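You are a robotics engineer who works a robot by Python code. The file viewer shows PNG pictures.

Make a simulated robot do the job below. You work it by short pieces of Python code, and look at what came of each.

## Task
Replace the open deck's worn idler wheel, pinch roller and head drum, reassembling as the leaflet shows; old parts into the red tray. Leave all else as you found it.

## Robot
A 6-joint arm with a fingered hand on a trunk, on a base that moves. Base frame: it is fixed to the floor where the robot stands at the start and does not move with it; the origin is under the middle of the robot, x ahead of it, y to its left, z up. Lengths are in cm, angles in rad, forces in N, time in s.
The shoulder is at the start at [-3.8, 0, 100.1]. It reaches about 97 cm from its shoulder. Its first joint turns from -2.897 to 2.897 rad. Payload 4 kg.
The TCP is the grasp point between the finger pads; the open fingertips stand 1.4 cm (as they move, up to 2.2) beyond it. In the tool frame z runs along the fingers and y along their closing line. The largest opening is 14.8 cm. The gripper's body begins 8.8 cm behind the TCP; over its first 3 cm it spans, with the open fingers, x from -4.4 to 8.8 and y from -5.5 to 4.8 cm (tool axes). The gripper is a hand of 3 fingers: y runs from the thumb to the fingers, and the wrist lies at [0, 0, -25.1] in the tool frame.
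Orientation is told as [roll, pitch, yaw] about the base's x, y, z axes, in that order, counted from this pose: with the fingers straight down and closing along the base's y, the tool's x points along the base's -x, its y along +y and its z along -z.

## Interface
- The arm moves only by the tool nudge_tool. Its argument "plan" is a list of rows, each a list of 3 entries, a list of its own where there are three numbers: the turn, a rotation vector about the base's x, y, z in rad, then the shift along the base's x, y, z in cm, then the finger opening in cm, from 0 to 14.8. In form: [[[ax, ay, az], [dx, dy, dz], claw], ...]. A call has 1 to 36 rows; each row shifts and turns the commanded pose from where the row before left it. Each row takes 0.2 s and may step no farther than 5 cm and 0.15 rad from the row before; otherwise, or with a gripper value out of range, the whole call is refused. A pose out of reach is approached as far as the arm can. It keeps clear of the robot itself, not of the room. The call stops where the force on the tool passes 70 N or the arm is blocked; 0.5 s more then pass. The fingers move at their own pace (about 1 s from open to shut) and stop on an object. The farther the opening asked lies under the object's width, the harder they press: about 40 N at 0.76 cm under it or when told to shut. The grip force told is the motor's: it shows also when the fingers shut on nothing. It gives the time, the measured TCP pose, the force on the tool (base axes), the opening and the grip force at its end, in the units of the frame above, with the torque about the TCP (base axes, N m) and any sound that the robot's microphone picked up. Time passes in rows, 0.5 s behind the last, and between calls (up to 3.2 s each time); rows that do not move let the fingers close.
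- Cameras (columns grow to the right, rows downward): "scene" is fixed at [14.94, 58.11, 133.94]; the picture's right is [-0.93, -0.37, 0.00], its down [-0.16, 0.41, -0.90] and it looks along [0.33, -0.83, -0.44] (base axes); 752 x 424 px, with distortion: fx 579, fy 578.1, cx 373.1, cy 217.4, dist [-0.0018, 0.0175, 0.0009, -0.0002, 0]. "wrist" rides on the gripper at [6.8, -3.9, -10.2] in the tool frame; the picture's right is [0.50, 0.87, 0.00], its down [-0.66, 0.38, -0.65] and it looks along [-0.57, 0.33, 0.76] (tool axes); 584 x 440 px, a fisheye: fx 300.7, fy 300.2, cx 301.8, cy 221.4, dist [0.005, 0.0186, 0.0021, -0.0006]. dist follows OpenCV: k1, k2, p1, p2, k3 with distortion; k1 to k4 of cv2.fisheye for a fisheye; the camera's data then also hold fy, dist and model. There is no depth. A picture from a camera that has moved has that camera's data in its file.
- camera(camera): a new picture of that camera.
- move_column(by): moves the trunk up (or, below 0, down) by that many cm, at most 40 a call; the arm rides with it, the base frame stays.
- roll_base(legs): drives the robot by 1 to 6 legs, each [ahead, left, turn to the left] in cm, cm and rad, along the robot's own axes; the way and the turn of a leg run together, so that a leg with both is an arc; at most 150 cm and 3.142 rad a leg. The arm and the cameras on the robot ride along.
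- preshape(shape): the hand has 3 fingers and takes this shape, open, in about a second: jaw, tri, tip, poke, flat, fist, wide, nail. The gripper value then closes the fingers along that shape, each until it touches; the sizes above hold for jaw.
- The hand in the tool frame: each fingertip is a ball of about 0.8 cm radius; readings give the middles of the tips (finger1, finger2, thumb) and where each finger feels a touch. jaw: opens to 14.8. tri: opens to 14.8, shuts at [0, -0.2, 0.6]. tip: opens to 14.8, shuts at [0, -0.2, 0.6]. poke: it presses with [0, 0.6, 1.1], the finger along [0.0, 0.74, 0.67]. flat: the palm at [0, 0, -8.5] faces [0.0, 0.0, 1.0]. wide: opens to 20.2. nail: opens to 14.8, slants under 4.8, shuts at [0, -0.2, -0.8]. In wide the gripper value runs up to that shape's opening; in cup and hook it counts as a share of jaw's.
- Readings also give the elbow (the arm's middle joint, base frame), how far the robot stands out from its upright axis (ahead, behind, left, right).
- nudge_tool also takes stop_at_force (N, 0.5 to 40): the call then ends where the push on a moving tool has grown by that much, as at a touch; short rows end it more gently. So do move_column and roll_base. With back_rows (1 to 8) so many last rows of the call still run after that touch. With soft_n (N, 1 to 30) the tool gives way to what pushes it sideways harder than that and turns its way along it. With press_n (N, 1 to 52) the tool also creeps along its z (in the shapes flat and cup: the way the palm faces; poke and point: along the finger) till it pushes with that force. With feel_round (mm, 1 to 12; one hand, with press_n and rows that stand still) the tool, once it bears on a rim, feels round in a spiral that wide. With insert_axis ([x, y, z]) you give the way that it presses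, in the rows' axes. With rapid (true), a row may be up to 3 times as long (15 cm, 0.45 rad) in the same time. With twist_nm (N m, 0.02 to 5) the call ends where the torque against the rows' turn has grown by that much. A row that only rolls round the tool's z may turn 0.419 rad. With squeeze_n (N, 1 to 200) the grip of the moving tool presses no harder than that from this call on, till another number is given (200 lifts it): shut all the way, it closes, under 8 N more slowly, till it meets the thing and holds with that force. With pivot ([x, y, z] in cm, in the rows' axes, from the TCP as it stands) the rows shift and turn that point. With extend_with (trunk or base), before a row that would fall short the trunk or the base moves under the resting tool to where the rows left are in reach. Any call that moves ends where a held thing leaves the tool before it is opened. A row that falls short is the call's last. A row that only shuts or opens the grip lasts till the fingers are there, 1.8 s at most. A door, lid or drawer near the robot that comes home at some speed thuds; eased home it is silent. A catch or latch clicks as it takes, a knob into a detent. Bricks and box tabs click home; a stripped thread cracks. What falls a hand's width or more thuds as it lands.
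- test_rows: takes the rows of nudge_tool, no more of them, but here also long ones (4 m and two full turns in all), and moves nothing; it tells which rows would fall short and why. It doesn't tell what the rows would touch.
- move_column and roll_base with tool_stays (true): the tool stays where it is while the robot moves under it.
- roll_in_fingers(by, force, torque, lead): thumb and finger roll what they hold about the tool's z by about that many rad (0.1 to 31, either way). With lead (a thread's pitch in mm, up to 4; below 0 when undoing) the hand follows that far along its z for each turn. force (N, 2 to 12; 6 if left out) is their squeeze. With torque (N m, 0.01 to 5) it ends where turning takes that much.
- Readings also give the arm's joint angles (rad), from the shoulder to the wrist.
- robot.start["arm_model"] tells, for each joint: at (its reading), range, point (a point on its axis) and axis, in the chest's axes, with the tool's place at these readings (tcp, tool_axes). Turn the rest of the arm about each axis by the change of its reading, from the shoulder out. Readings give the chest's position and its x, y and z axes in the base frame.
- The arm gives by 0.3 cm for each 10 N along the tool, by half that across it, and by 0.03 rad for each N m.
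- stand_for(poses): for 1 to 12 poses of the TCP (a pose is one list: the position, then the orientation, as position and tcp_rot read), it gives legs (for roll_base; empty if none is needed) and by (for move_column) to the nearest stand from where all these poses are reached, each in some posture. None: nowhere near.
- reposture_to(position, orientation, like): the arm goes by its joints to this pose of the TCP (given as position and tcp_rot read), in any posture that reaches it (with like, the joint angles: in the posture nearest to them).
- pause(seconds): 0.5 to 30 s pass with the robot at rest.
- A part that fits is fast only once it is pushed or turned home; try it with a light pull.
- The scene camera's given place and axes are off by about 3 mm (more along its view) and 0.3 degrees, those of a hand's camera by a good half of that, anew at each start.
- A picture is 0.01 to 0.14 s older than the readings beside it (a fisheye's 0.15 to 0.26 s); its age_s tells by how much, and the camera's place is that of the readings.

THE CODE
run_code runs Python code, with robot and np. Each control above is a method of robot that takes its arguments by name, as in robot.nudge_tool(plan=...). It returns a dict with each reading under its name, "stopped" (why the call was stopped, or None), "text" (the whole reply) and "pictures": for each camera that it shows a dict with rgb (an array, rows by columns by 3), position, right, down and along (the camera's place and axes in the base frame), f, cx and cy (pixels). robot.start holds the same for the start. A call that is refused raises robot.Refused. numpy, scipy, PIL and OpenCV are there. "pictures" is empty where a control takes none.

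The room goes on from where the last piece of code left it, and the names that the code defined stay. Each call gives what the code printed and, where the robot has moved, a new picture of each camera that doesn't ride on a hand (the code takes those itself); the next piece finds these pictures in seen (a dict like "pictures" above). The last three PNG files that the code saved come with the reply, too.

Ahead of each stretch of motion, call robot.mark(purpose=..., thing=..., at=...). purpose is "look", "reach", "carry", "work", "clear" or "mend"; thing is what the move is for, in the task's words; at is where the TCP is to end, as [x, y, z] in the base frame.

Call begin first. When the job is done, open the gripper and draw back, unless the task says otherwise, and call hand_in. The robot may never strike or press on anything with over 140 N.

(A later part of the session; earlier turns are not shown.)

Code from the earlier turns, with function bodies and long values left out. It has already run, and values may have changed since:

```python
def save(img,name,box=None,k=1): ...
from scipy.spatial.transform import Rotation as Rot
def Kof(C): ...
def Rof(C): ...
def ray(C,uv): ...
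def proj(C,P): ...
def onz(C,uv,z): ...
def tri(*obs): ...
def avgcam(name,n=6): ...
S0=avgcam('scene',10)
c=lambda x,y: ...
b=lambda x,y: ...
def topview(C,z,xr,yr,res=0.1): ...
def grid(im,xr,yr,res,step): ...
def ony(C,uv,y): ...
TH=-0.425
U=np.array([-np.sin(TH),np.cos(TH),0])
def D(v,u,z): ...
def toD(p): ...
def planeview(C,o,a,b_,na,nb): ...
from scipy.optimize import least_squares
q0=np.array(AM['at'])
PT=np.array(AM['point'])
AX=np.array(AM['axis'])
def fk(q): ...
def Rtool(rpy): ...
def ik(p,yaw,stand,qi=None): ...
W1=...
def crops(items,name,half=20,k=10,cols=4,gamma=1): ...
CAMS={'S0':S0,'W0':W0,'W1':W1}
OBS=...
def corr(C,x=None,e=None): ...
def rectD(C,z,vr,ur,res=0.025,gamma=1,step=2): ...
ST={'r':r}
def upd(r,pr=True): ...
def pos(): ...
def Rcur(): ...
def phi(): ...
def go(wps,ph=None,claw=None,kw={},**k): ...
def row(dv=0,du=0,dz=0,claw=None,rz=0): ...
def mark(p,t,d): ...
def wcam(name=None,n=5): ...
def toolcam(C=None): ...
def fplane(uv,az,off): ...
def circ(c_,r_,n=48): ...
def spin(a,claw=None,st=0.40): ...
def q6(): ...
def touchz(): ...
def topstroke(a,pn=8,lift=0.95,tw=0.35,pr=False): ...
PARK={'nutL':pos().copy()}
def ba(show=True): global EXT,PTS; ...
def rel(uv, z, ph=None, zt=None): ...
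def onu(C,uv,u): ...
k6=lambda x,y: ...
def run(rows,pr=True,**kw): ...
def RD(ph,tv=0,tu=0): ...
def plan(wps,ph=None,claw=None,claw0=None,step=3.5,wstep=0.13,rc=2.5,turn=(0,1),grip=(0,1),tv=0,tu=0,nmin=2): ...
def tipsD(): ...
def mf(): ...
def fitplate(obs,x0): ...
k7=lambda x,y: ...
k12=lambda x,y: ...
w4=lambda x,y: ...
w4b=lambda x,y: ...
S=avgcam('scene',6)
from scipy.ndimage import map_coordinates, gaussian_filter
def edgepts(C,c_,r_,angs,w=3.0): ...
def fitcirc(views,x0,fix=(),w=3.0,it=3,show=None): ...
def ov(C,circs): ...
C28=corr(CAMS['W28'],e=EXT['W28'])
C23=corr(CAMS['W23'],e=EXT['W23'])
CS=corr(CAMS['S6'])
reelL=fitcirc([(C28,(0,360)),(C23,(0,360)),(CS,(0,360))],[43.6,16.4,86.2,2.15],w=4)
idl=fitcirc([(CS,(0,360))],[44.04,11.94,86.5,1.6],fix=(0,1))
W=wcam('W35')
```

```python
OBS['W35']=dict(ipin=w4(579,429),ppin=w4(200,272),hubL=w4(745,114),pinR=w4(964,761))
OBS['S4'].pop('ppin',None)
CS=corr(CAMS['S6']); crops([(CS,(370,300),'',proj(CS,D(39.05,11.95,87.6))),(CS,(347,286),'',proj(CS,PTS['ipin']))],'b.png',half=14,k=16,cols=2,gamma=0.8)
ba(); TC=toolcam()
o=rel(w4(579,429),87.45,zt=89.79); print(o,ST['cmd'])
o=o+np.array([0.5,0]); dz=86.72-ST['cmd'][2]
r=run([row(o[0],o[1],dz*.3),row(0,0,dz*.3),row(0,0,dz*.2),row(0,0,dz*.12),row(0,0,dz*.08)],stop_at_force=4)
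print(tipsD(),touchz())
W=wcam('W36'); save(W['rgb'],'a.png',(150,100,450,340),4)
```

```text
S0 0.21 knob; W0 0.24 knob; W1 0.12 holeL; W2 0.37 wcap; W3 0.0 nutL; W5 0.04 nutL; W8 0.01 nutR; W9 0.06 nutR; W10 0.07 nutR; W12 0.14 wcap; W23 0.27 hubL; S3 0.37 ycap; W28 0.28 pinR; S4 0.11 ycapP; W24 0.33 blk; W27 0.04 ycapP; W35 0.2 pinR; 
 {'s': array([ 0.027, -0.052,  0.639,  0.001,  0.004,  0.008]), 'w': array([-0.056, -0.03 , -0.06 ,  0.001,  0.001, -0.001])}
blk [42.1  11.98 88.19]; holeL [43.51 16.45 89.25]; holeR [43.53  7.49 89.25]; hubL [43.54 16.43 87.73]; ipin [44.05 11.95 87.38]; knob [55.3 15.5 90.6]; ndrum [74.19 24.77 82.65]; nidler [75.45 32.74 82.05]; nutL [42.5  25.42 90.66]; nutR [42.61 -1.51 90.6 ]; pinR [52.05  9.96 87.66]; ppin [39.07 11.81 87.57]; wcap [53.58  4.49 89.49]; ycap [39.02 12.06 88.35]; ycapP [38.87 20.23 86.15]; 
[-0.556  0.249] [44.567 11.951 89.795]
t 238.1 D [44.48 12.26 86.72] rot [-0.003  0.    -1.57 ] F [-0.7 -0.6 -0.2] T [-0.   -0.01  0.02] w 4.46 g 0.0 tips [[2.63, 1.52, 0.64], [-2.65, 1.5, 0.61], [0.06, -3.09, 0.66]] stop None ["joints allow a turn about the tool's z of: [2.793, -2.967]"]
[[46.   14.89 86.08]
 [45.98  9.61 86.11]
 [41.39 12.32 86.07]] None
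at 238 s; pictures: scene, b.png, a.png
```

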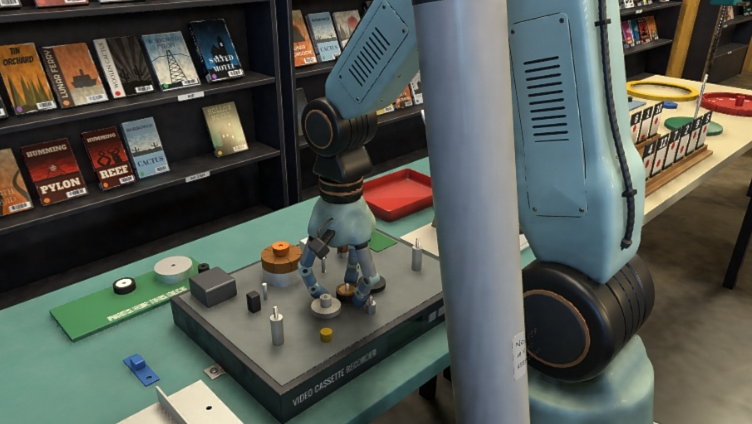

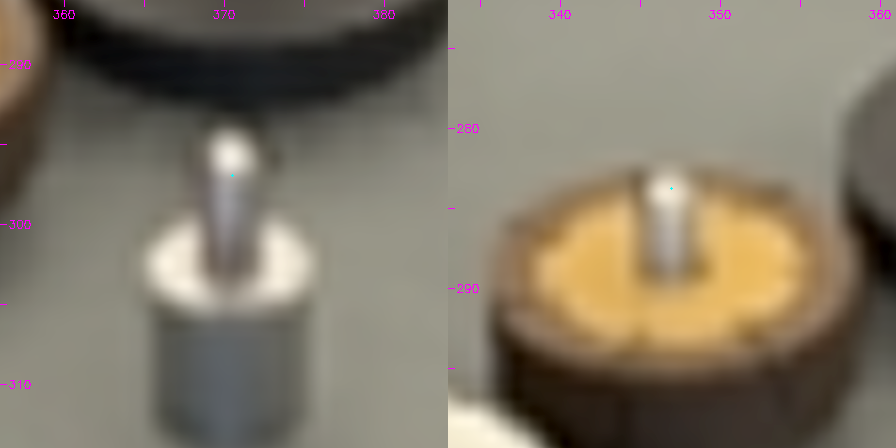

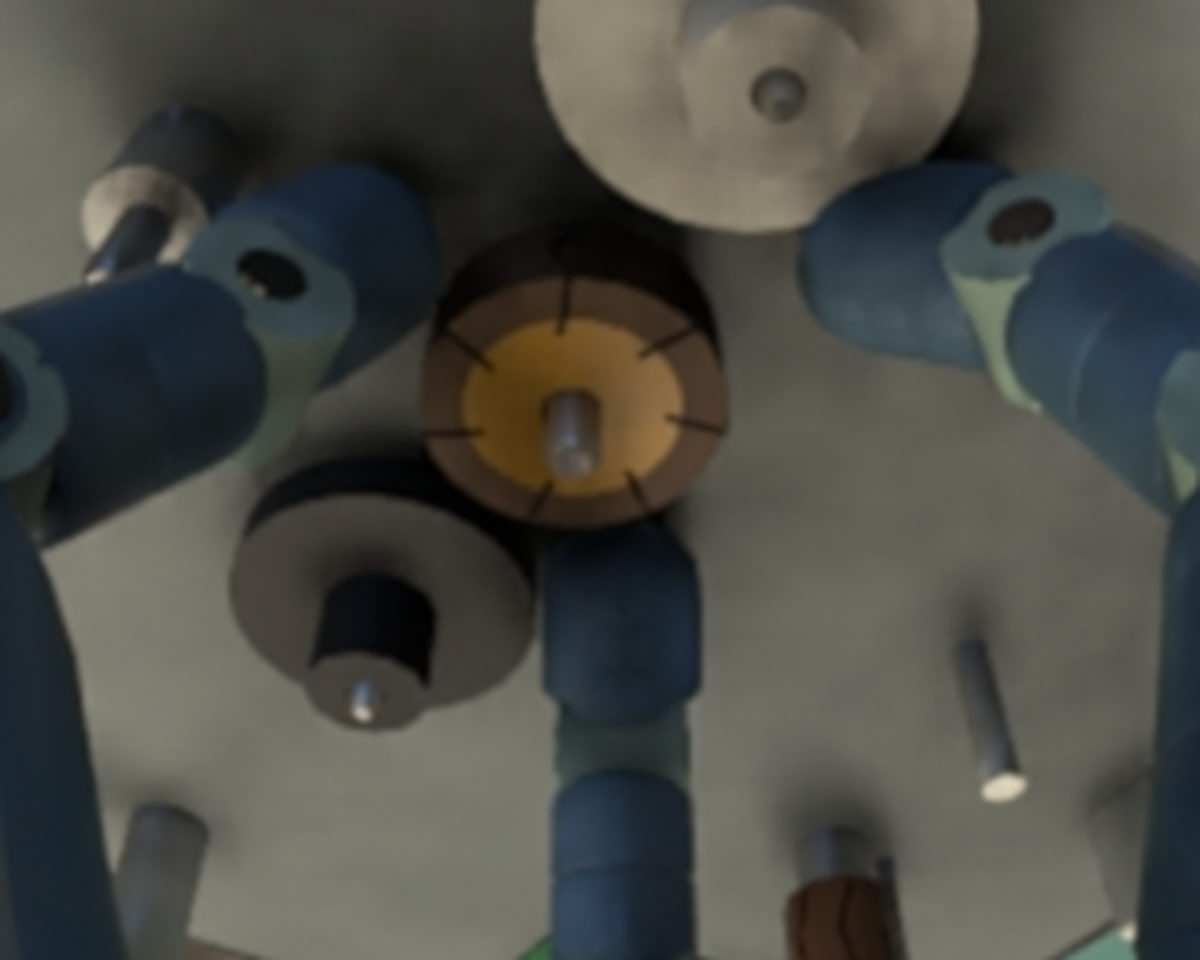

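```python
o=rel(w4b(572,405),86.56,zt=86.72); print(o, rel(w4b(573,460),87.42,zt=86.72))
OBS['W36']=dict(ipin=w4b(573,461),pinR=w4b(1003,787),hubL=w4b(780,97))
OBS['S6']=dict(ppin=(370.3,295.5))
run([row(0,o[1],0,claw=4.5),row(claw=0),row(claw=0)],squeeze_n=10); run([row(),row()])
print(mf(),tipsD(),touchz())
mark('carry',"worn idler wheel",(71,-21,82.5))
f=mf()
r=run([row(f[0]*0.03,f[1]*0.03,0.2),row(dz=0.3),row(dz=0.4),row(dz=0.5),row(dz=0.6),row(dz=0.6)],stop_at_force=9)
print(mf(),tipsD(),touchz())
W=wcam('W37'); save(W['rgb'],'a.png',(150,100,450,340),4)
S=avgcam('scene',6); CAMS['S7']=S; save(S['rgb'],'c.png',(290,245,410,335),10)
```

```text
[-0.39  -0.121] [-0.339 -0.154]
t 239.7 D [44.46 12.06 86.73] rot [-0.003  0.    -1.57 ] F [ 0.6 -0.3 -0.3] T [-0.01 -0.04  0.  ] w 3.28 g 6.6 tips [[1.51, 0.92, 0.6], [-1.96, 1.09, 0.52], [0.05, -2.71, 0.47]] stop None ['mean force: [0.21, -0.09, 0.27]', 'touch: [[1.18, 0.44, 0.58], [-1.55, 0.61, 0.47], [-0.08, -2.05, 0.49]]', "joints allow a turn about the tool's z of: [2.793, -2.967]"]
t 240.2 D [44.47 12.06 86.73] rot [-0.003  0.    -1.57 ] F [ 0.5 -0.6  0.1] T [ 0.02 -0.01  0.  ] w 3.23 g 6.5 tips [[1.53, 0.91, 0.65], [-1.96, 1.09, 0.52], [0.05, -2.71, 0.47]] stop None ['mean force: [0.36, 0.23, 0.02]', 'touch: [[1.1, 0.56, 0.59], [-1.5, 0.56, 0.36], [-0.01, -2.13, 0.58]]', "joints allow a turn about the tool's z of: [2.793, -2.967]"]
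[0.233 0.358 0.02 ] [[45.38 13.59 86.08]
 [45.56 10.1  86.21]
 [41.76 12.11 86.27]] [86.14 86.37 86.16]
t 241.8 D [44.58 12.14 89.25] rot [-0.003  0.    -1.57 ] F [0. 0. 0.] T [-0.01 -0.05  0.04] w 3.22 g 6.8 tips [[1.63, 0.87, 0.5], [-1.85, 0.97, 0.46], [0.05, -2.71, 0.47]] stop None ['touch: [[1.12, 0.46, 0.52], [-1.56, 0.54, 0.51], [-0.07, -2.12, 0.44]]', "joints allow a turn about the tool's z of: [2.793, -2.967]"]
[0. 0. 0.] [[45.45 13.77 88.75]
 [45.55 10.29 88.79]
 [41.87 12.19 88.79]] [88.73 88.74 88.82]
at 242 s; pictures: scene, a.png, c.png
```

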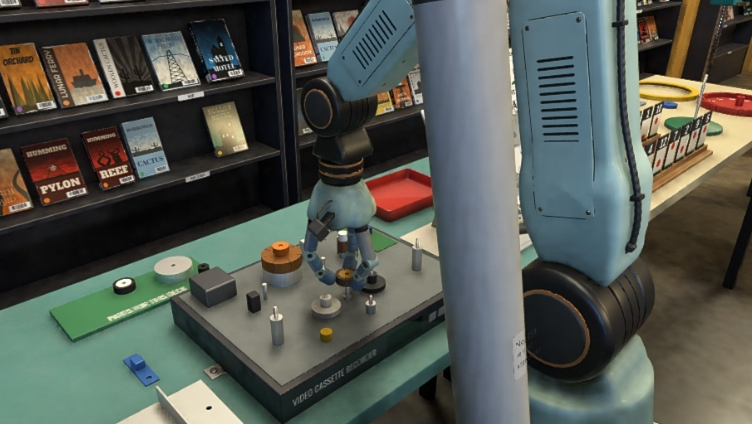

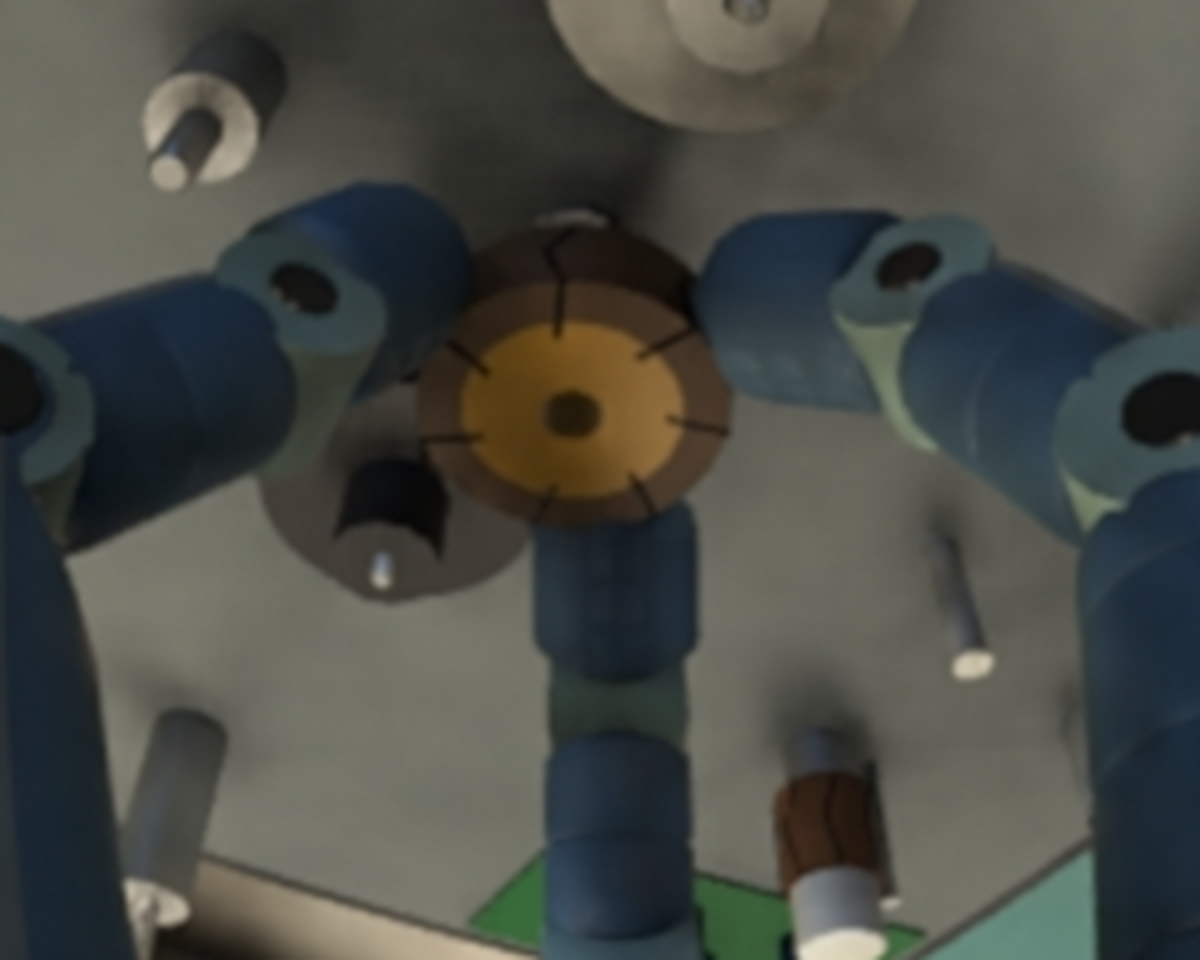

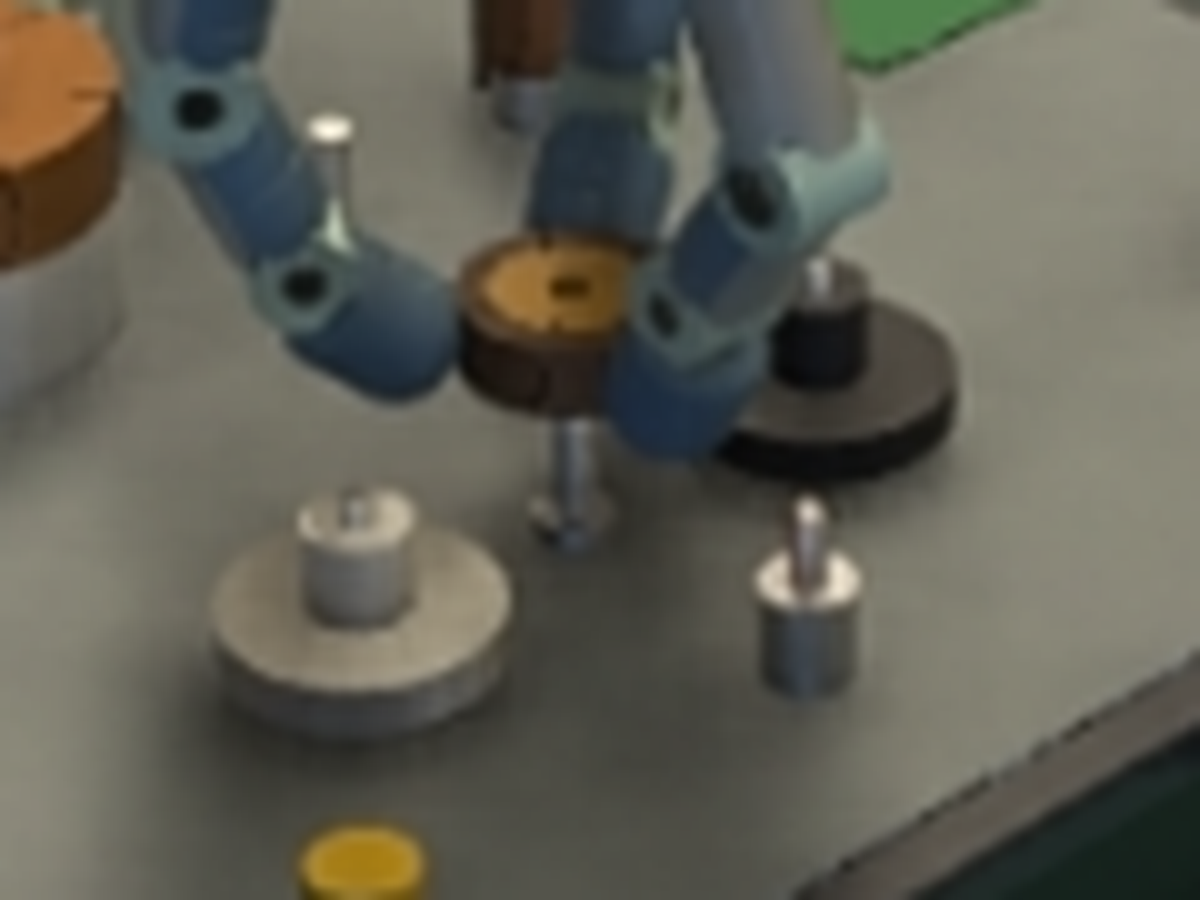

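```python
C0=corr(S0); C1=corr(W1,e=EXT['W1']); C8=corr(CAMS['W8'],e=EXT['W8'])
k5=lambda x,y:(230+x/5-.4,160+y/5-.4)
A=tri((C0,k5(797,254)),(C1,b(176,195)),(C8,b(1068,342))); B_=tri((C0,k5(578,152)),(C1,b(143,359))); print(toD(A[0]),A[1],toD(B_[0]),B_[1])
zr=toD(A[0])[2]; print(toD(onz(C0,k5(885,42),zr)),toD(onz(C8,b(1045,570),zr)))
rows=plan([(45,11.5,95),(59,1.5,95),(71,-12,92),(71,-21,88),(71,-21,84)],-1.571,0,step=4)
print(robot.test_rows(plan=rows)['text'])
```

```text
[ 61.495 -14.032  84.164] [array([-1.1,  2. ]), array([ 3.1, -1. ]), array([3.8, 7.8])] [ 77.538 -16.848  82.993] [array([-0.5, -0.2]), array([-0.2, -0.7])]
[ 75.204 -33.914  84.164] [ 62.391 -33.23   84.164]
every row is in reach
fingertips at the last pose, as now bent (base frame): [[57.5, -47.3, 83.5], [56.1, -50.6, 83.5], [53.6, -47.3, 83.5]]
at 242 s; pictures: scene
```

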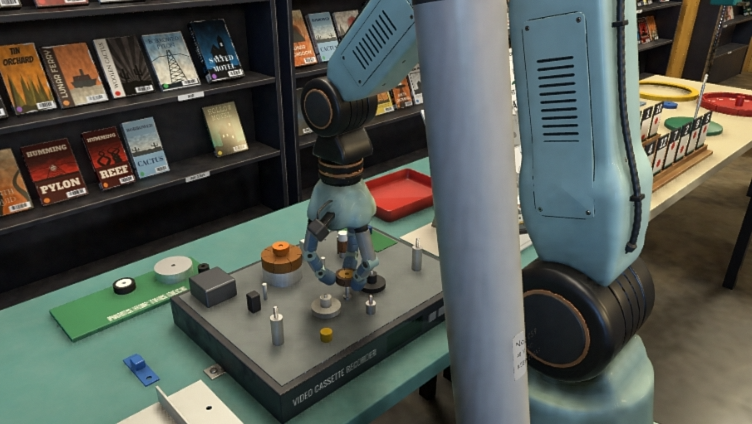

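```python
def links(q):
    r=ST['r']; Ch=np.eye(4); Ch[:3,:3]=np.array(r['chest axes']).T; Ch[:3,3]=r['chest position']
    T=Ch.copy(); out=[]
    for i in range(7):
        if i==2: continue
        out.append(toD((T@np.r_[PT[i],1])[:3]))
        R=Rot.from_rotvec(AX[i]/np.linalg.norm(AX[i])*(q[i]-q0[i])).as_matrix()
        M=np.eye(4);M[:3,:3]=R;M[:3,3]=PT[i]-R@PT[i];T=T@M
    return np.array(out)
d=ray(C0,(553,77)); BRc=onz(C0,(597,204),80.1); t=(BRc@U-C0['position']@U)/(d@U); TRc=toD(C0['position']+t*d); print('ridge',TRc,toD(BRc))
ridge=np.array([[TRc[0],u,TRc[2]] for u in np.linspace(-13.5,-56,80)])
stand=np.array(ST['r']['robot x, y, heading'])
for p in [(68,-21,81.8),(70,-22.5,82),(72,-21,81.8),(68,-27,81.8),(67.5,-29,81.8),(66,-29,84),(73,-27,82),(71,-21,88)]:
    x,e=ik(D(*p),TH-1.571,stand); q=np.insert(x,2,0); L=links(q)
    seg=np.vstack([np.linspace(L[i],L[i+1],20) for i in range(1,5)])
    print(p,round(e,2),x.round(2),'axis to ridge',np.linalg.norm(seg[:,None]-ridge[None],axis=2).min().round(1))
```

```text
ridge [ 53.924 -56.53  105.405] [ 39.027 -56.53   80.1  ]
(68, -21, 81.8) 0.0 [ 0.52  0.77  1.09  0.11  1.11 -0.56] axis to ridge 8.4
(70, -22.5, 82) 0.0 [ 0.52  0.86  0.91  0.11  1.2  -0.55] axis to ridge 8.2
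(72, -21, 81.8) 0.0 [ 0.49  0.91  0.82  0.1   1.25 -0.51] axis to ridge 8.0
(68, -27, 81.8) 0.0 [ 0.6   0.9   0.86  0.12  1.23 -0.63] axis to ridge 7.1
(67.5, -29, 81.8) 0.0 [ 0.63  0.93  0.79  0.12  1.26 -0.65] axis to ridge 6.5
(66, -29, 84) 0.0 [ 0.64  0.86  0.88  0.12  1.25 -0.67] axis to ridge 8.2
(73, -27, 82) 0.38 [ 0.56  1.2   0.21  0.1   1.55 -0.55] axis to ridge 1.9
(71, -21, 88) 0.0 [ 0.5   0.82  0.82  0.1   1.34 -0.52] axis to ridge 11.9
at 242 s; pictures: none, as the robot has not moved
```

```python
mark('carry',"worn idler wheel",(67,-26.5,81.8))
go([(45,11.5,95),(59,1.5,95),(70.5,-12,93),(67.3,-26,89),(67.3,-26,85.5)],-2.618,0,step=3.8,turn=(0.1,0.8))
W=wcam('W38'); save(W['rgb'],'a.png',None,2)
im=rectD(corr(W),80.3,(55,85),(-42,-8),res=0.03,step=2); save(im,'b.png'); print(ST['r']['joint angles'],ST['r']['elbow'])
```

```text
t 245.7 D [ 67.33 -26.01  85.58] rot [ 0.002 -0.002 -2.621] F [-0.6 -0.9 -0.2] T [0.02 0.01 0.04] w 3.2 g 10.0 tips [[1.47, 0.77, 0.51], [-1.85, 0.97, 0.46], [-0.02, -2.75, 0.61]] stop None ['touch: [[1.06, 0.41, 0.51], [-1.54, 0.57, 0.45], [-0.11, -2.24, 0.62]]', "joints allow a turn about the tool's z of: [2.443, -3.316]"]
[0.595, 0.815, 0.0, 0.913, 0.113, 1.253, 0.428] [33.18, -22.15, 117.42]
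at 246 s; pictures: scene, a.png, b.png
```

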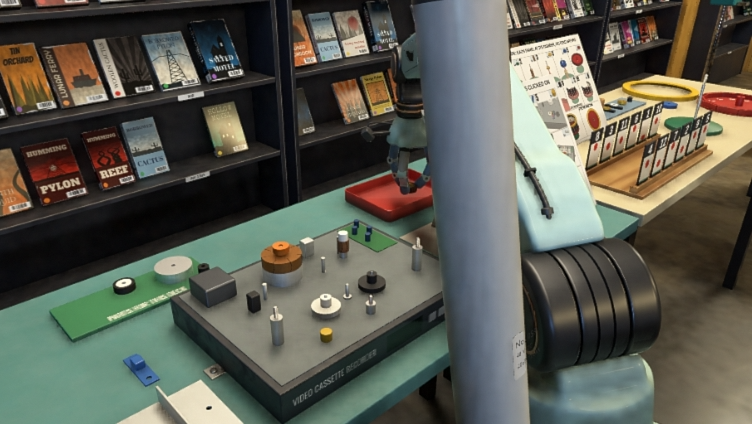

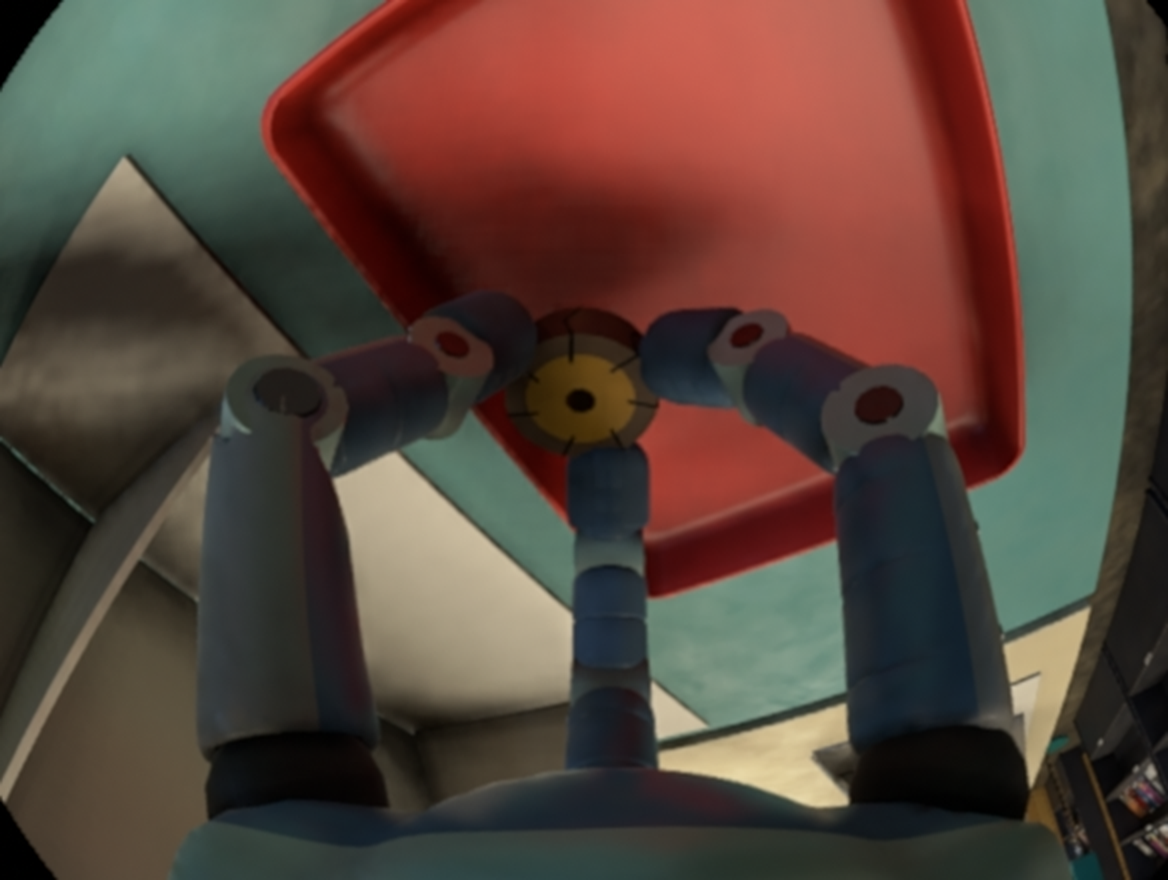

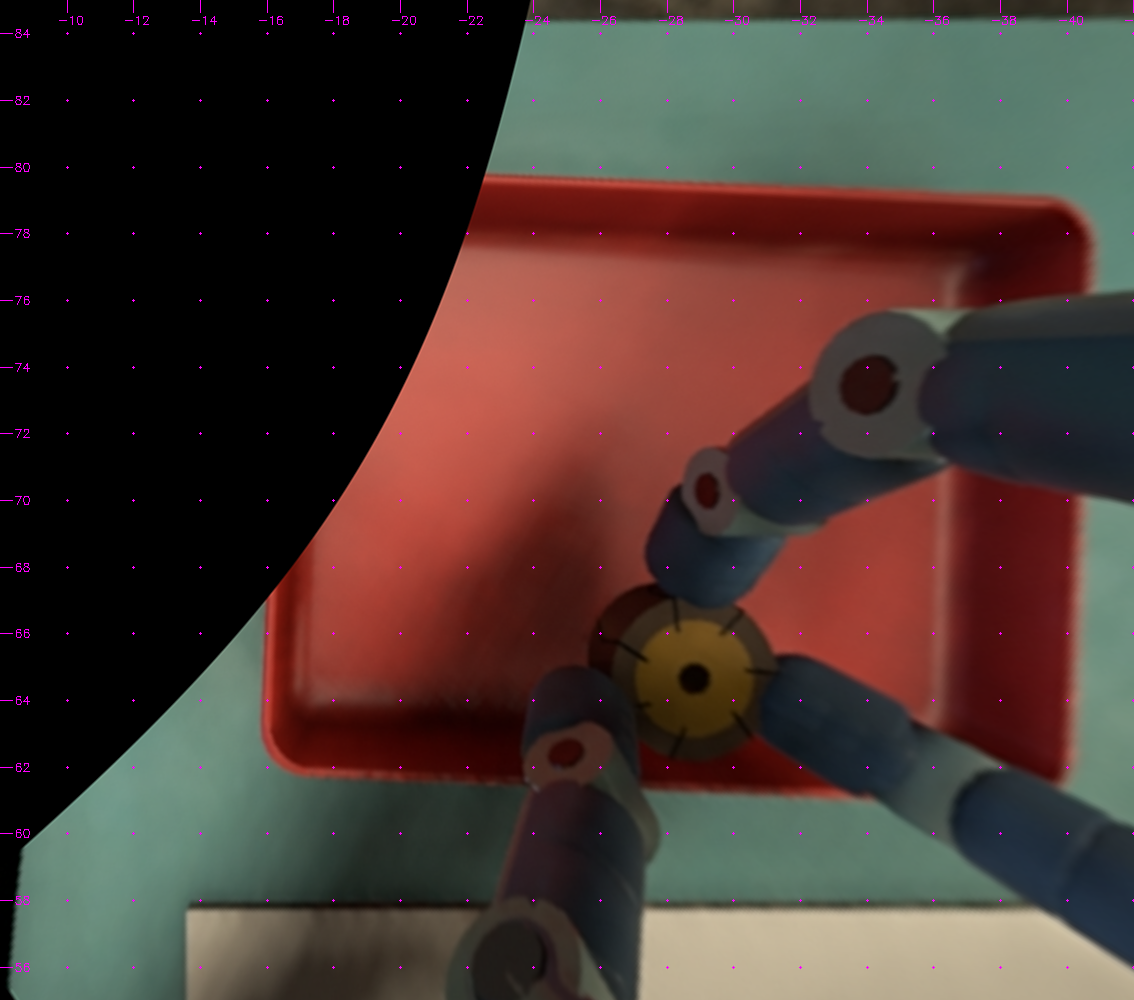

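```python
go([(67.4,-26.7,82.6)],None,0,step=1.3)
r=run([row(dz=-0.3) for _ in range(5)],stop_at_force=2.5); print(tipsD())
assert pos()[2]<82.2
mark('clear',"worn idler wheel",(67.6,-26,87))
run([row(claw=3.8,dz=0.06),row(claw=4.4,dz=0.08),row(claw=4.6,dz=0.15)],pr=False)
W=wcam('W39'); save(W['rgb'],'b.png',(150,100,450,340),3)
mark('reach',"new idler wheel",(75.9,32.74,82.2))
rows=plan([(67.5,-26.5,89),(69,-12,93),(71,12,93),(74.5,29,89.5),(75.8,32.74,88),(75.8,32.74,85.3)],-1.571,4.6,step=4.5,turn=(0.1,0.9))
print(robot.test_rows(plan=rows)['text'])
run(rows)
W=wcam('W40'); save(W['rgb'],'a.png',None,2); print(ST['r']['joint angles'],ST['r']['trunk travel left (down, up)'])
```

```text
t 246.7 D [ 67.38 -26.77  82.6 ] rot [ 0.001 -0.002 -2.623] F [ 0.2  0.5 -0.5] T [ 0.02 -0.    0.  ] w 3.19 g 10.0 tips [[1.47, 0.77, 0.51], [-1.85, 0.97, 0.46], [-0.02, -2.75, 0.61]] stop None ['touch: [[1.0, 0.39, 0.42], [-1.46, 0.56, 0.49], [-0.09, -2.19, 0.62]]', "joints allow a turn about the tool's z of: [2.443, -3.316]"]
t 248.0 D [ 67.38 -26.71  81.91] rot [ 0.002 -0.002 -2.623] F [ 0.1 -0.8  1. ] T [-0.01 -0.    0.01] w 3.15 g 10.0 tips [[1.42, 0.78, 0.57], [-1.88, 0.96, 0.64], [-0.06, -2.72, 0.54]] stop stopped in row 4: the force on the tool changed by as much as was asked; the commanded pose now lies on the row's line, as far along as the tool got ['touch: [[1.0, 0.46, 0.6], [-1.57, 0.58, 0.64], [-0.11, -2.24, 0.49]]', "joints allow a turn about the tool's z of: [2.443, -3.316]", "stopped in row 4: the force on the tool changed by as much as was asked; the commanded pose now lies on the row's line, as far along as the tool got"]
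[[ 68.99 -26.68  81.34]
 [ 66.22 -28.47  81.28]
 [ 65.97 -24.37  81.36]]
every row is in reach
fingertips at the last pose, as now bent (base frame): [[85.1, 0.4, 84.7], [82.8, -4.5, 84.7], [79.8, -0.1, 84.7]]
t 253.6 D [75.92 32.85 85.29] rot [ 0.003  0.003 -1.572] F [ 0.2 -0.1 -1. ] T [ 0.01 -0.02 -0.05] w 4.68 g 0.0 tips [[2.76, 1.5, 0.58], [-2.62, 1.52, 0.57], [0.02, -3.08, 0.56]] stop None ["joints allow a turn about the tool's z of: [2.618, -3.316]"]
[-0.351, 0.871, 0.0, 0.763, -0.068, 1.321, 0.363] [-15.0, 16.7]
at 254 s; pictures: scene, b.png, a.png
```

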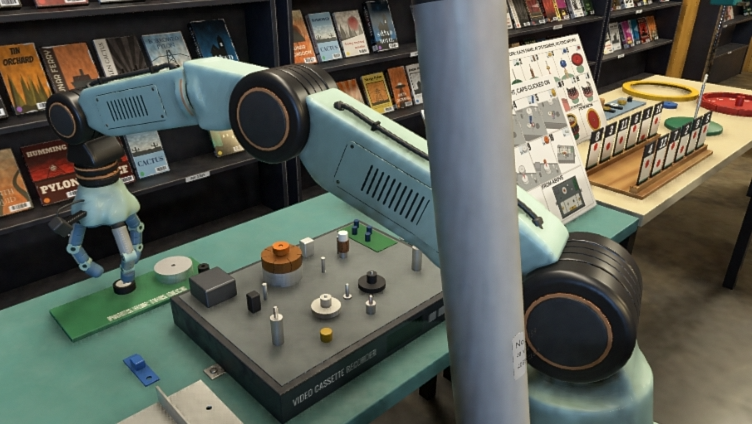

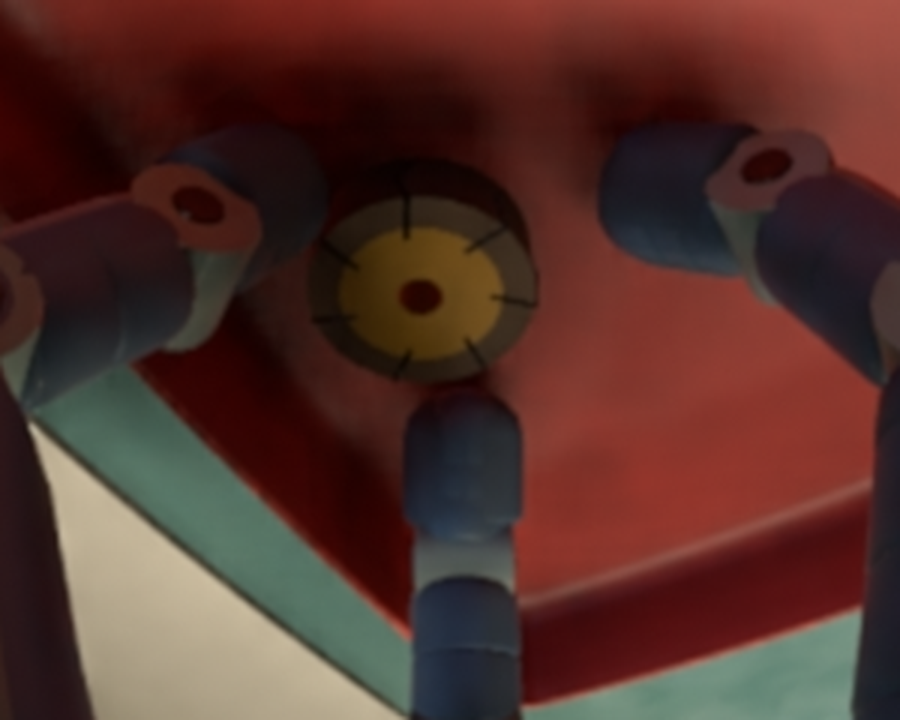

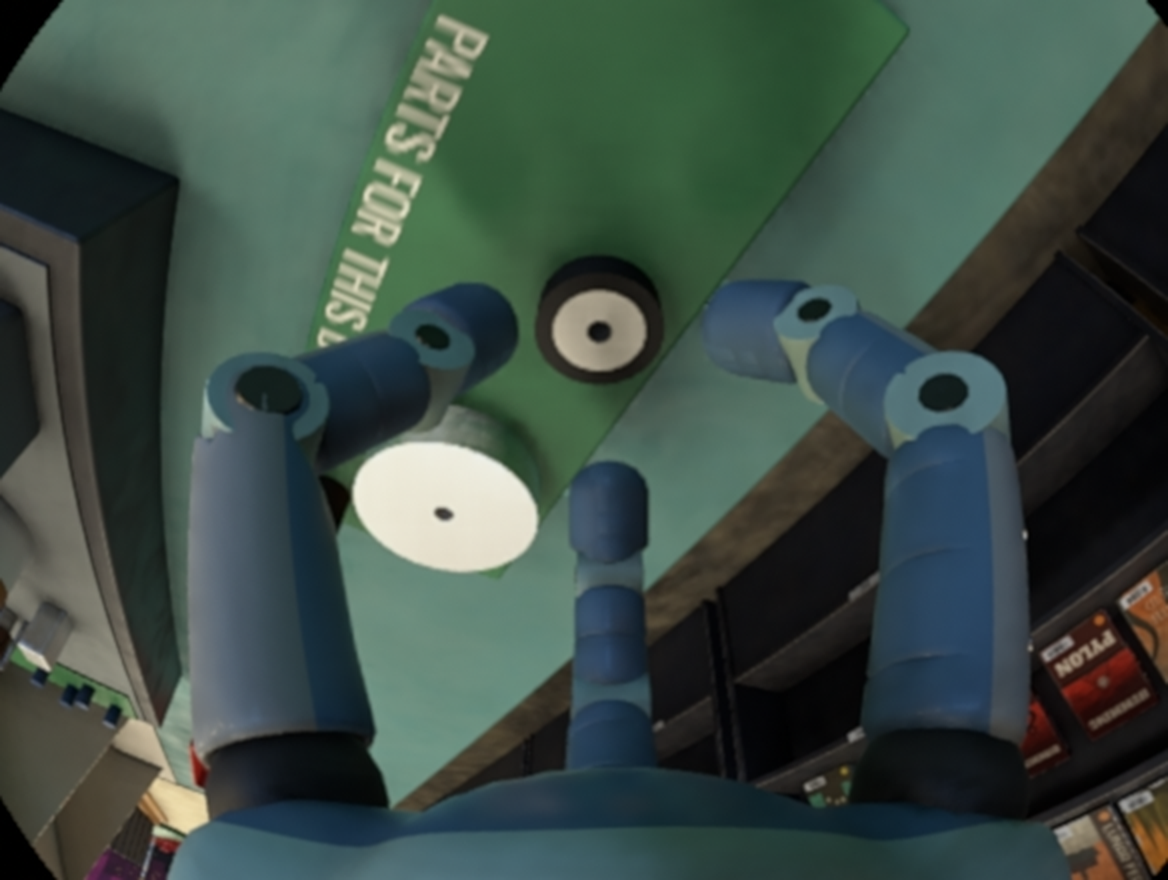

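```python
OBS['W40']=dict(nidler=b(599.5,331.5),ndrum=b(444,513.5)); ba(); TC=toolcam()
C40=corr(CAMS['W40'],e=EXT['W40']); C0=corr(S0); C1=corr(W1,e=EXT['W1'])
ni=toD(PTS['nidler']); nd=toD(PTS['ndrum'])
a=fitcirc([(C40,(0,360)),(C0,(0,360)),(C1,(0,360))],[*ni,1.2]); d_=fitcirc([(C40,(0,360)),(C0,(0,360)),(C1,(0,360))],[*nd,3.0])
print('mat corner',toD(tri((C40,b(908,32)),(C0,c(29,331)),(C1,b(760,583)))[0]))
crops([(C40,(300,162),'',ov(C40,[a,[a[0],a[1],a[2],1.65],[a[0],a[1],a[2]-1.2,1.65]])),(C40,(222,245),'',ov(C40,[d_,[d_[0],d_[1],d_[2]-2,d_[3]]]))],'a.png',half=50,k=6,cols=2,gamma=0.7)
```

```text
S0 0.21 nutR; W0 0.22 knob; W1 0.1 wcap; W2 0.38 wcap; W3 0.01 nutL; W5 0.04 nutL; W8 0.02 nutR; W9 0.06 nutR; W10 0.07 nutR; W12 0.16 wcap; W23 0.24 hubL; S3 0.42 ycap; W28 0.32 hubL; S4 0.13 ycapP; W24 0.37 blk; W27 0.05 ycapP; W35 0.25 ipin; W36 0.29 ipin; S6 0.19 ppin; W40 0.04 nidler; 
 {'s': array([ 0.098, -0.082,  0.473,  0.002,  0.005,  0.009]), 'w': array([-0.056, -0.048, -0.05 ,  0.001,  0.001, -0.001])}
blk [42.13 11.97 88.13]; holeL [43.52 16.45 89.2 ]; holeR [43.54  7.47 89.21]; hubL [43.56 16.43 87.69]; ipin [44.09 11.92 87.32]; knob [55.33 15.5  90.55]; ndrum [74.31 24.79 82.55]; nidler [75.6  32.81 81.92]; nutL [42.51 25.43 90.61]; nutR [42.61 -1.52 90.57]; pinR [52.15  9.89 87.54]; ppin [39.08 11.91 87.73]; wcap [53.61  4.48 89.44]; ycap [39.03 12.05 88.3 ]; ycapP [38.89 20.22 86.07]; 
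circle [75.58 32.81 81.95  1.22] med res 0.1 180
circle [74.28 24.79 82.56  3.11] med res 0.1 180
mat corner [77.696 43.701 80.75 ]
at 254 s; pictures: a.png
```

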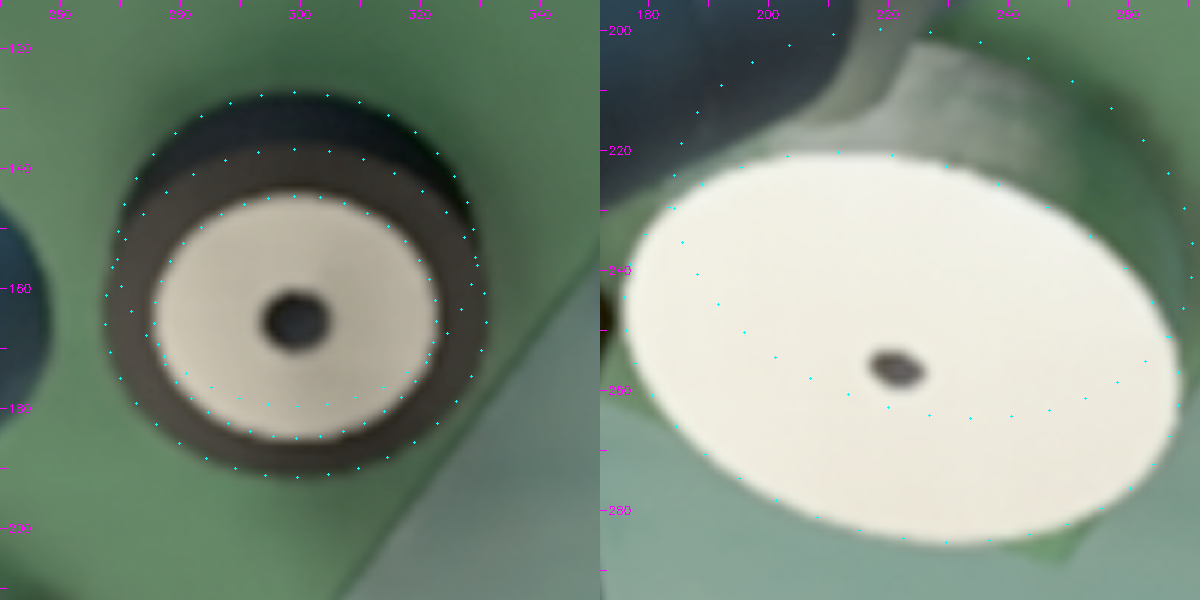

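```python
o=rel(b(599.5,331.5),81.95,zt=85.29); print(o,ST['cmd']); o=o+np.array([0.45,0]); dz=82.2-ST['cmd'][2]
r=run([row(o[0],o[1],dz*.3),row(0,0,dz*.3),row(0,0,dz*.2),row(0,0,dz*.12),row(0,0,dz*.08)],stop_at_force=4)
print(tipsD(),touchz())
W=wcam('W41'); save(W['rgb'],'b.png',(150,100,450,340),3)
assert pos()[2]<82.4
run([row(claw=0),row(claw=0)],squeeze_n=12); run([row(),row()])
print(mf(),tipsD(),touchz())
W=wcam('W42'); save(W['rgb'],'a.png',(150,100,450,340),4)
```

```text
[-0.111 -0.056] [75.83  32.766 85.297]
t 255.2 D [76.09 32.62 82.37] rot [ 0.003  0.003 -1.574] F [-0.1  0.9  0.8] T [-0.04  0.    0.01] w 4.68 g 0.1 tips [[2.76, 1.5, 0.58], [-2.62, 1.52, 0.57], [0.02, -3.08, 0.56]] stop None ['touch: [-, [-2.55, 1.43, 1.53], -]', "joints allow a turn about the tool's z of: [2.618, -3.316]"]
[[77.6  35.38 81.8 ]
 [77.6  30.   81.8 ]
 [73.01 32.66 81.8 ]] [80.84]
t 256.5 D [76.09 32.64 82.34] rot [ 0.003  0.003 -1.572] F [-0.4  0.1  0.4] T [-0.01  0.05  0.  ] w 3.1 g 11.6 tips [[1.83, 1.14, 0.53], [-1.93, 1.11, 0.49], [0.05, -2.31, 0.51]] stop None ['mean force: [-0.1, -0.09, 1.54]', 'touch: [[1.3, 0.81, 0.44], [-1.49, 0.75, 0.51], [-0.01, -1.82, 0.53]]', "joints allow a turn about the tool's z of: [2.618, -3.316]"]
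t 257.1 D [76.08 32.64 82.34] rot [ 0.003  0.003 -1.572] F [-0.4 -0.3  0.4] T [-0.01 -0.   -0.02] w 3.08 g 11.5 tips [[1.83, 1.14, 0.53], [-1.93, 1.11, 0.49], [0.05, -2.31, 0.51]] stop None ['mean force: [-0.3, -0.05, 0.67]', 'touch: [[1.26, 0.88, 0.51], [-1.49, 0.82, 0.47], [0.05, -1.8, 0.54]]', "joints allow a turn about the tool's z of: [2.618, -3.316]"]
[-0.253 -0.169  0.67 ] [[77.22 34.47 81.82]
 [77.19 30.71 81.85]
 [73.77 32.7  81.82]] [81.84 81.87 81.79]
at 257 s; pictures: scene, b.png, a.png
```

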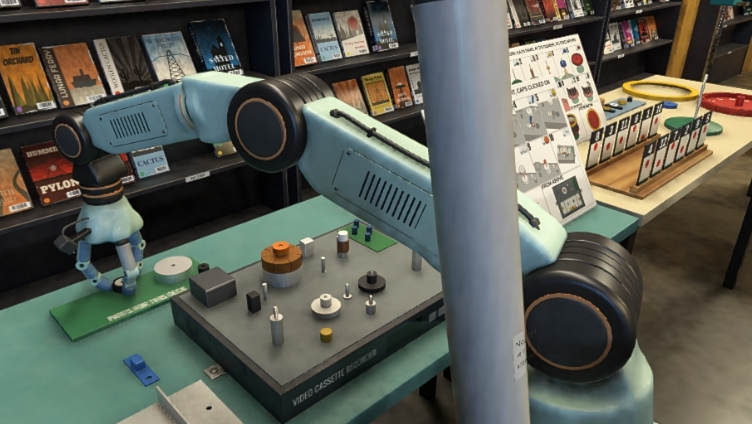

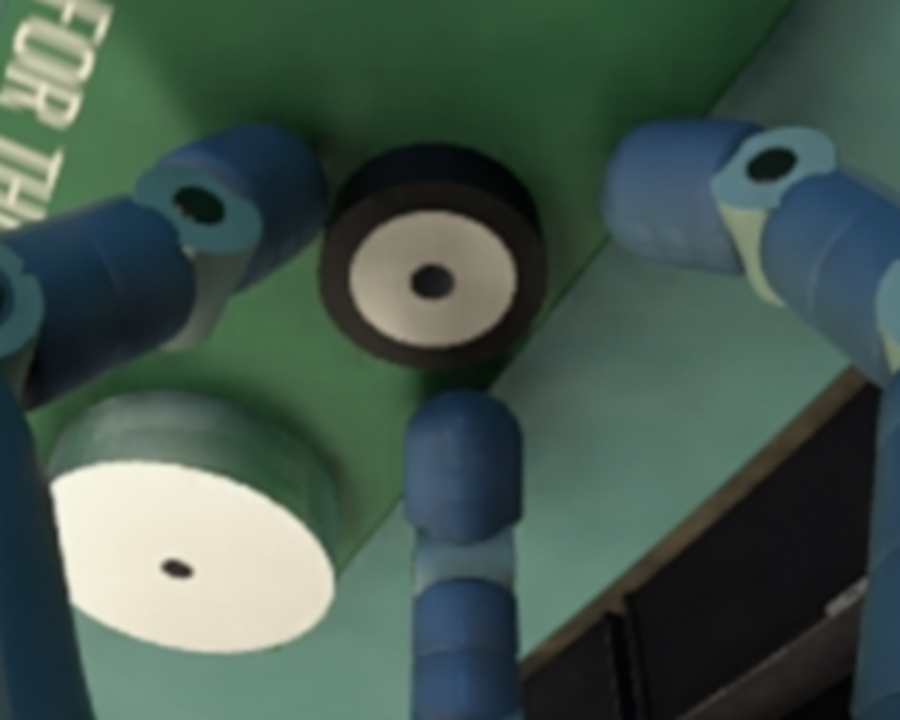

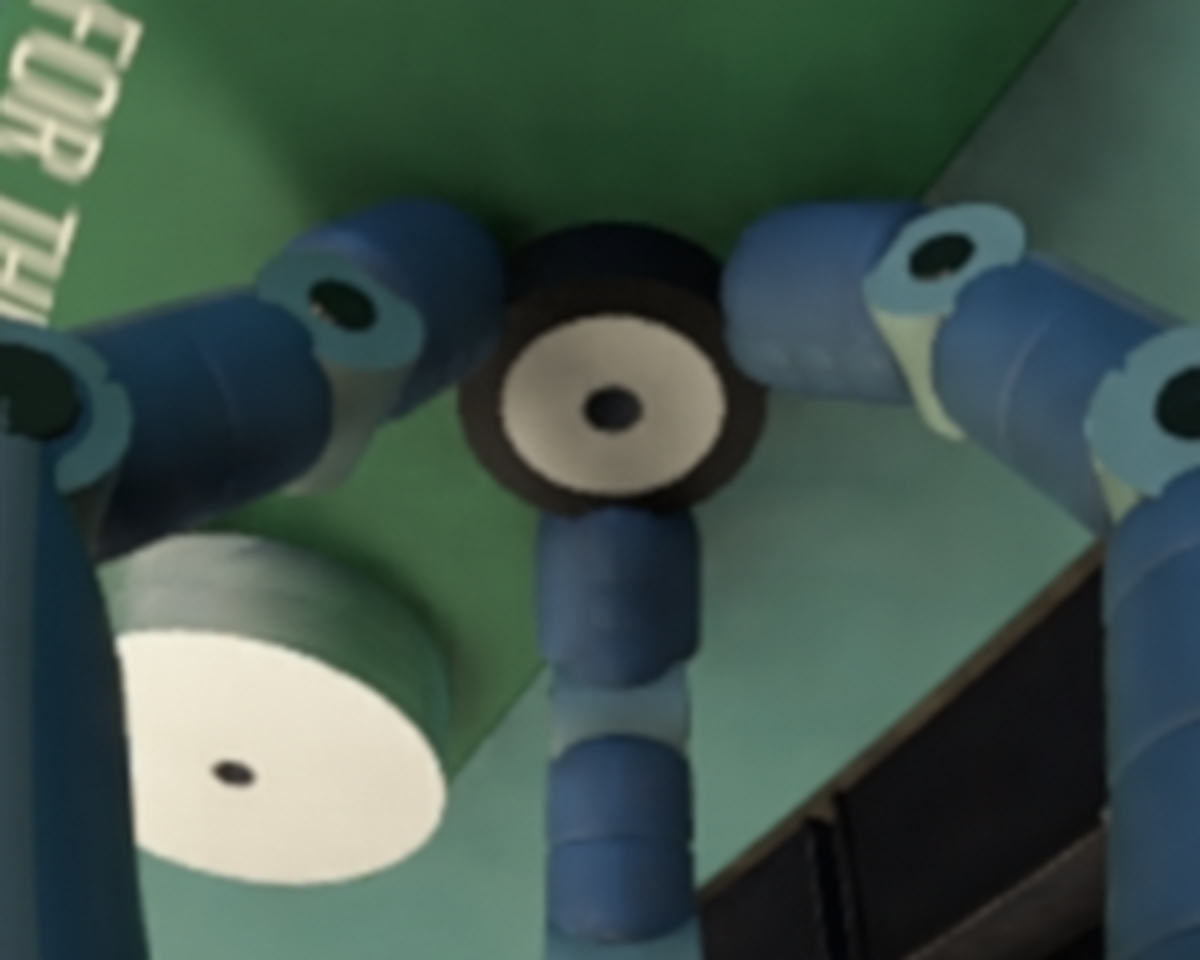

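```python
def edges_generic(C,P,P2,w=3.0,thr=0.25):
    p=proj(C,P); tg=proj(C,P2)-p; tg/=np.linalg.norm(tg,axis=1)[:,None]; n=np.c_[tg[:,1],-tg[:,0]]
    s=np.arange(-w,w+.01,0.1); out=[]; g=C['rgb'].astype(float)
    for pi,ni in zip(p,n):
        q=pi+s[:,None]*ni
        v=np.stack([map_coordinates(g[...,k],[q[:,1],q[:,0]],order=1) for k in range(3)],1)
        d=np.linalg.norm(gaussian_filter(np.gradient(v,axis=0),(5,0),mode='nearest'),axis=1); i=d.argmax()
        if 2<i<len(s)-3 and d[i]>thr: out.append(q[i])
    return np.array(out)
def tcirc(x,r_,angs):
    R=Rot.from_rotvec([x[3],x[4],0]).as_matrix(); return x[:3]+np.c_[r_*np.cos(angs),r_*np.sin(angs),0*angs]@R.T
def heldfit(W,radii,x0,sectors=None,w=3,zsig=0.15):
    C=dict(TC); C['rgb']=W['rgb']; x=np.array(x0,float); al=np.linspace(0,2*np.pi,720,endpoint=False)
    for k in range(3):
        E=[]
        for i,r_ in enumerate(radii):
            a=np.radians(np.arange(0,360,5.) if sectors is None or sectors[i] is None else np.concatenate([np.arange(p,q,3.) for p,q in sectors[i]]))
            E.append(edges_generic(C,tcirc(x,r_,a),tcirc(x,r_,a+.01),w if k==0 else 1.8))
        def f(y):
            res=[[(y[2]-x0[2])/zsig*0.5]]
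            for r_,e in zip(radii,E):
                if len(e)==0: continue
                p=proj(C,tcirc(y,r_,al)); j=np.linalg.norm(e[:,None]-p[None],axis=2).argmin(1); tg=p[(j+1)%720]-p[j-1]; tg/=np.linalg.norm(tg,axis=1)[:,None]
                res.append((e-p[j])[:,0]*tg[:,1]-(e-p[j])[:,1]*tg[:,0])
            return np.concatenate(res)
        r=least_squares(f,x,loss='cauchy',f_scale=0.4); x=r.x
    print('held',x.round(3),'med',np.median(np.abs(r.fun)).round(2),len(r.fun))
    return x,np.vstack([proj(C,tcirc(x,r_,al[::20])) for r_ in radii])
xa,_=heldfit(CAMS['W42'],[1.22],[0,0,0.3,0,0])
mark('carry',"new idler wheel",(44.08,11.93,86.9))
go([(76,32.6,87),(68,28,93.5),(47,13.5,94.5),(44.08,11.93,93),(44.08,11.93,90.0)],-1.571,0,step=4,rc=2)
W=wcam('W43'); xb,pp=heldfit(W,[1.22],xa)
C=corr(W); names=['ppin','hubL','pinR','wcap','nutR']
crops([(C,proj(C,PTS[k])[0],k,proj(C,PTS[k])) for k in names]+[(C,(303,200),'held',pp)],'a.png',half=25,k=9,cols=3,gamma=0.8)
save(W['rgb'],'b.png',(150,60,450,300),4)
```

```text
held [-0.122  0.103  0.428 -0.012 -0.001] med 0.1 73
t 260.4 D [44.05 11.9  89.88] rot [ 0.001  0.001 -1.574] F [ 0.2 -0.2  0.8] T [ 0.03 -0.01  0.01] w 3.07 g 11.9 tips [[1.87, 0.96, 0.46], [-1.93, 1.11, 0.49], [-0.03, -2.23, 0.52]] stop None ['touch: [[1.31, 0.78, 0.46], [-1.47, 0.81, 0.44], [0.01, -1.63, 0.52]]', "joints allow a turn about the tool's z of: [2.793, -2.967]"]
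held [-0.109  0.107  0.408 -0.011  0.   ] med 0.1 73
at 260 s; pictures: scene, a.png, b.png
```

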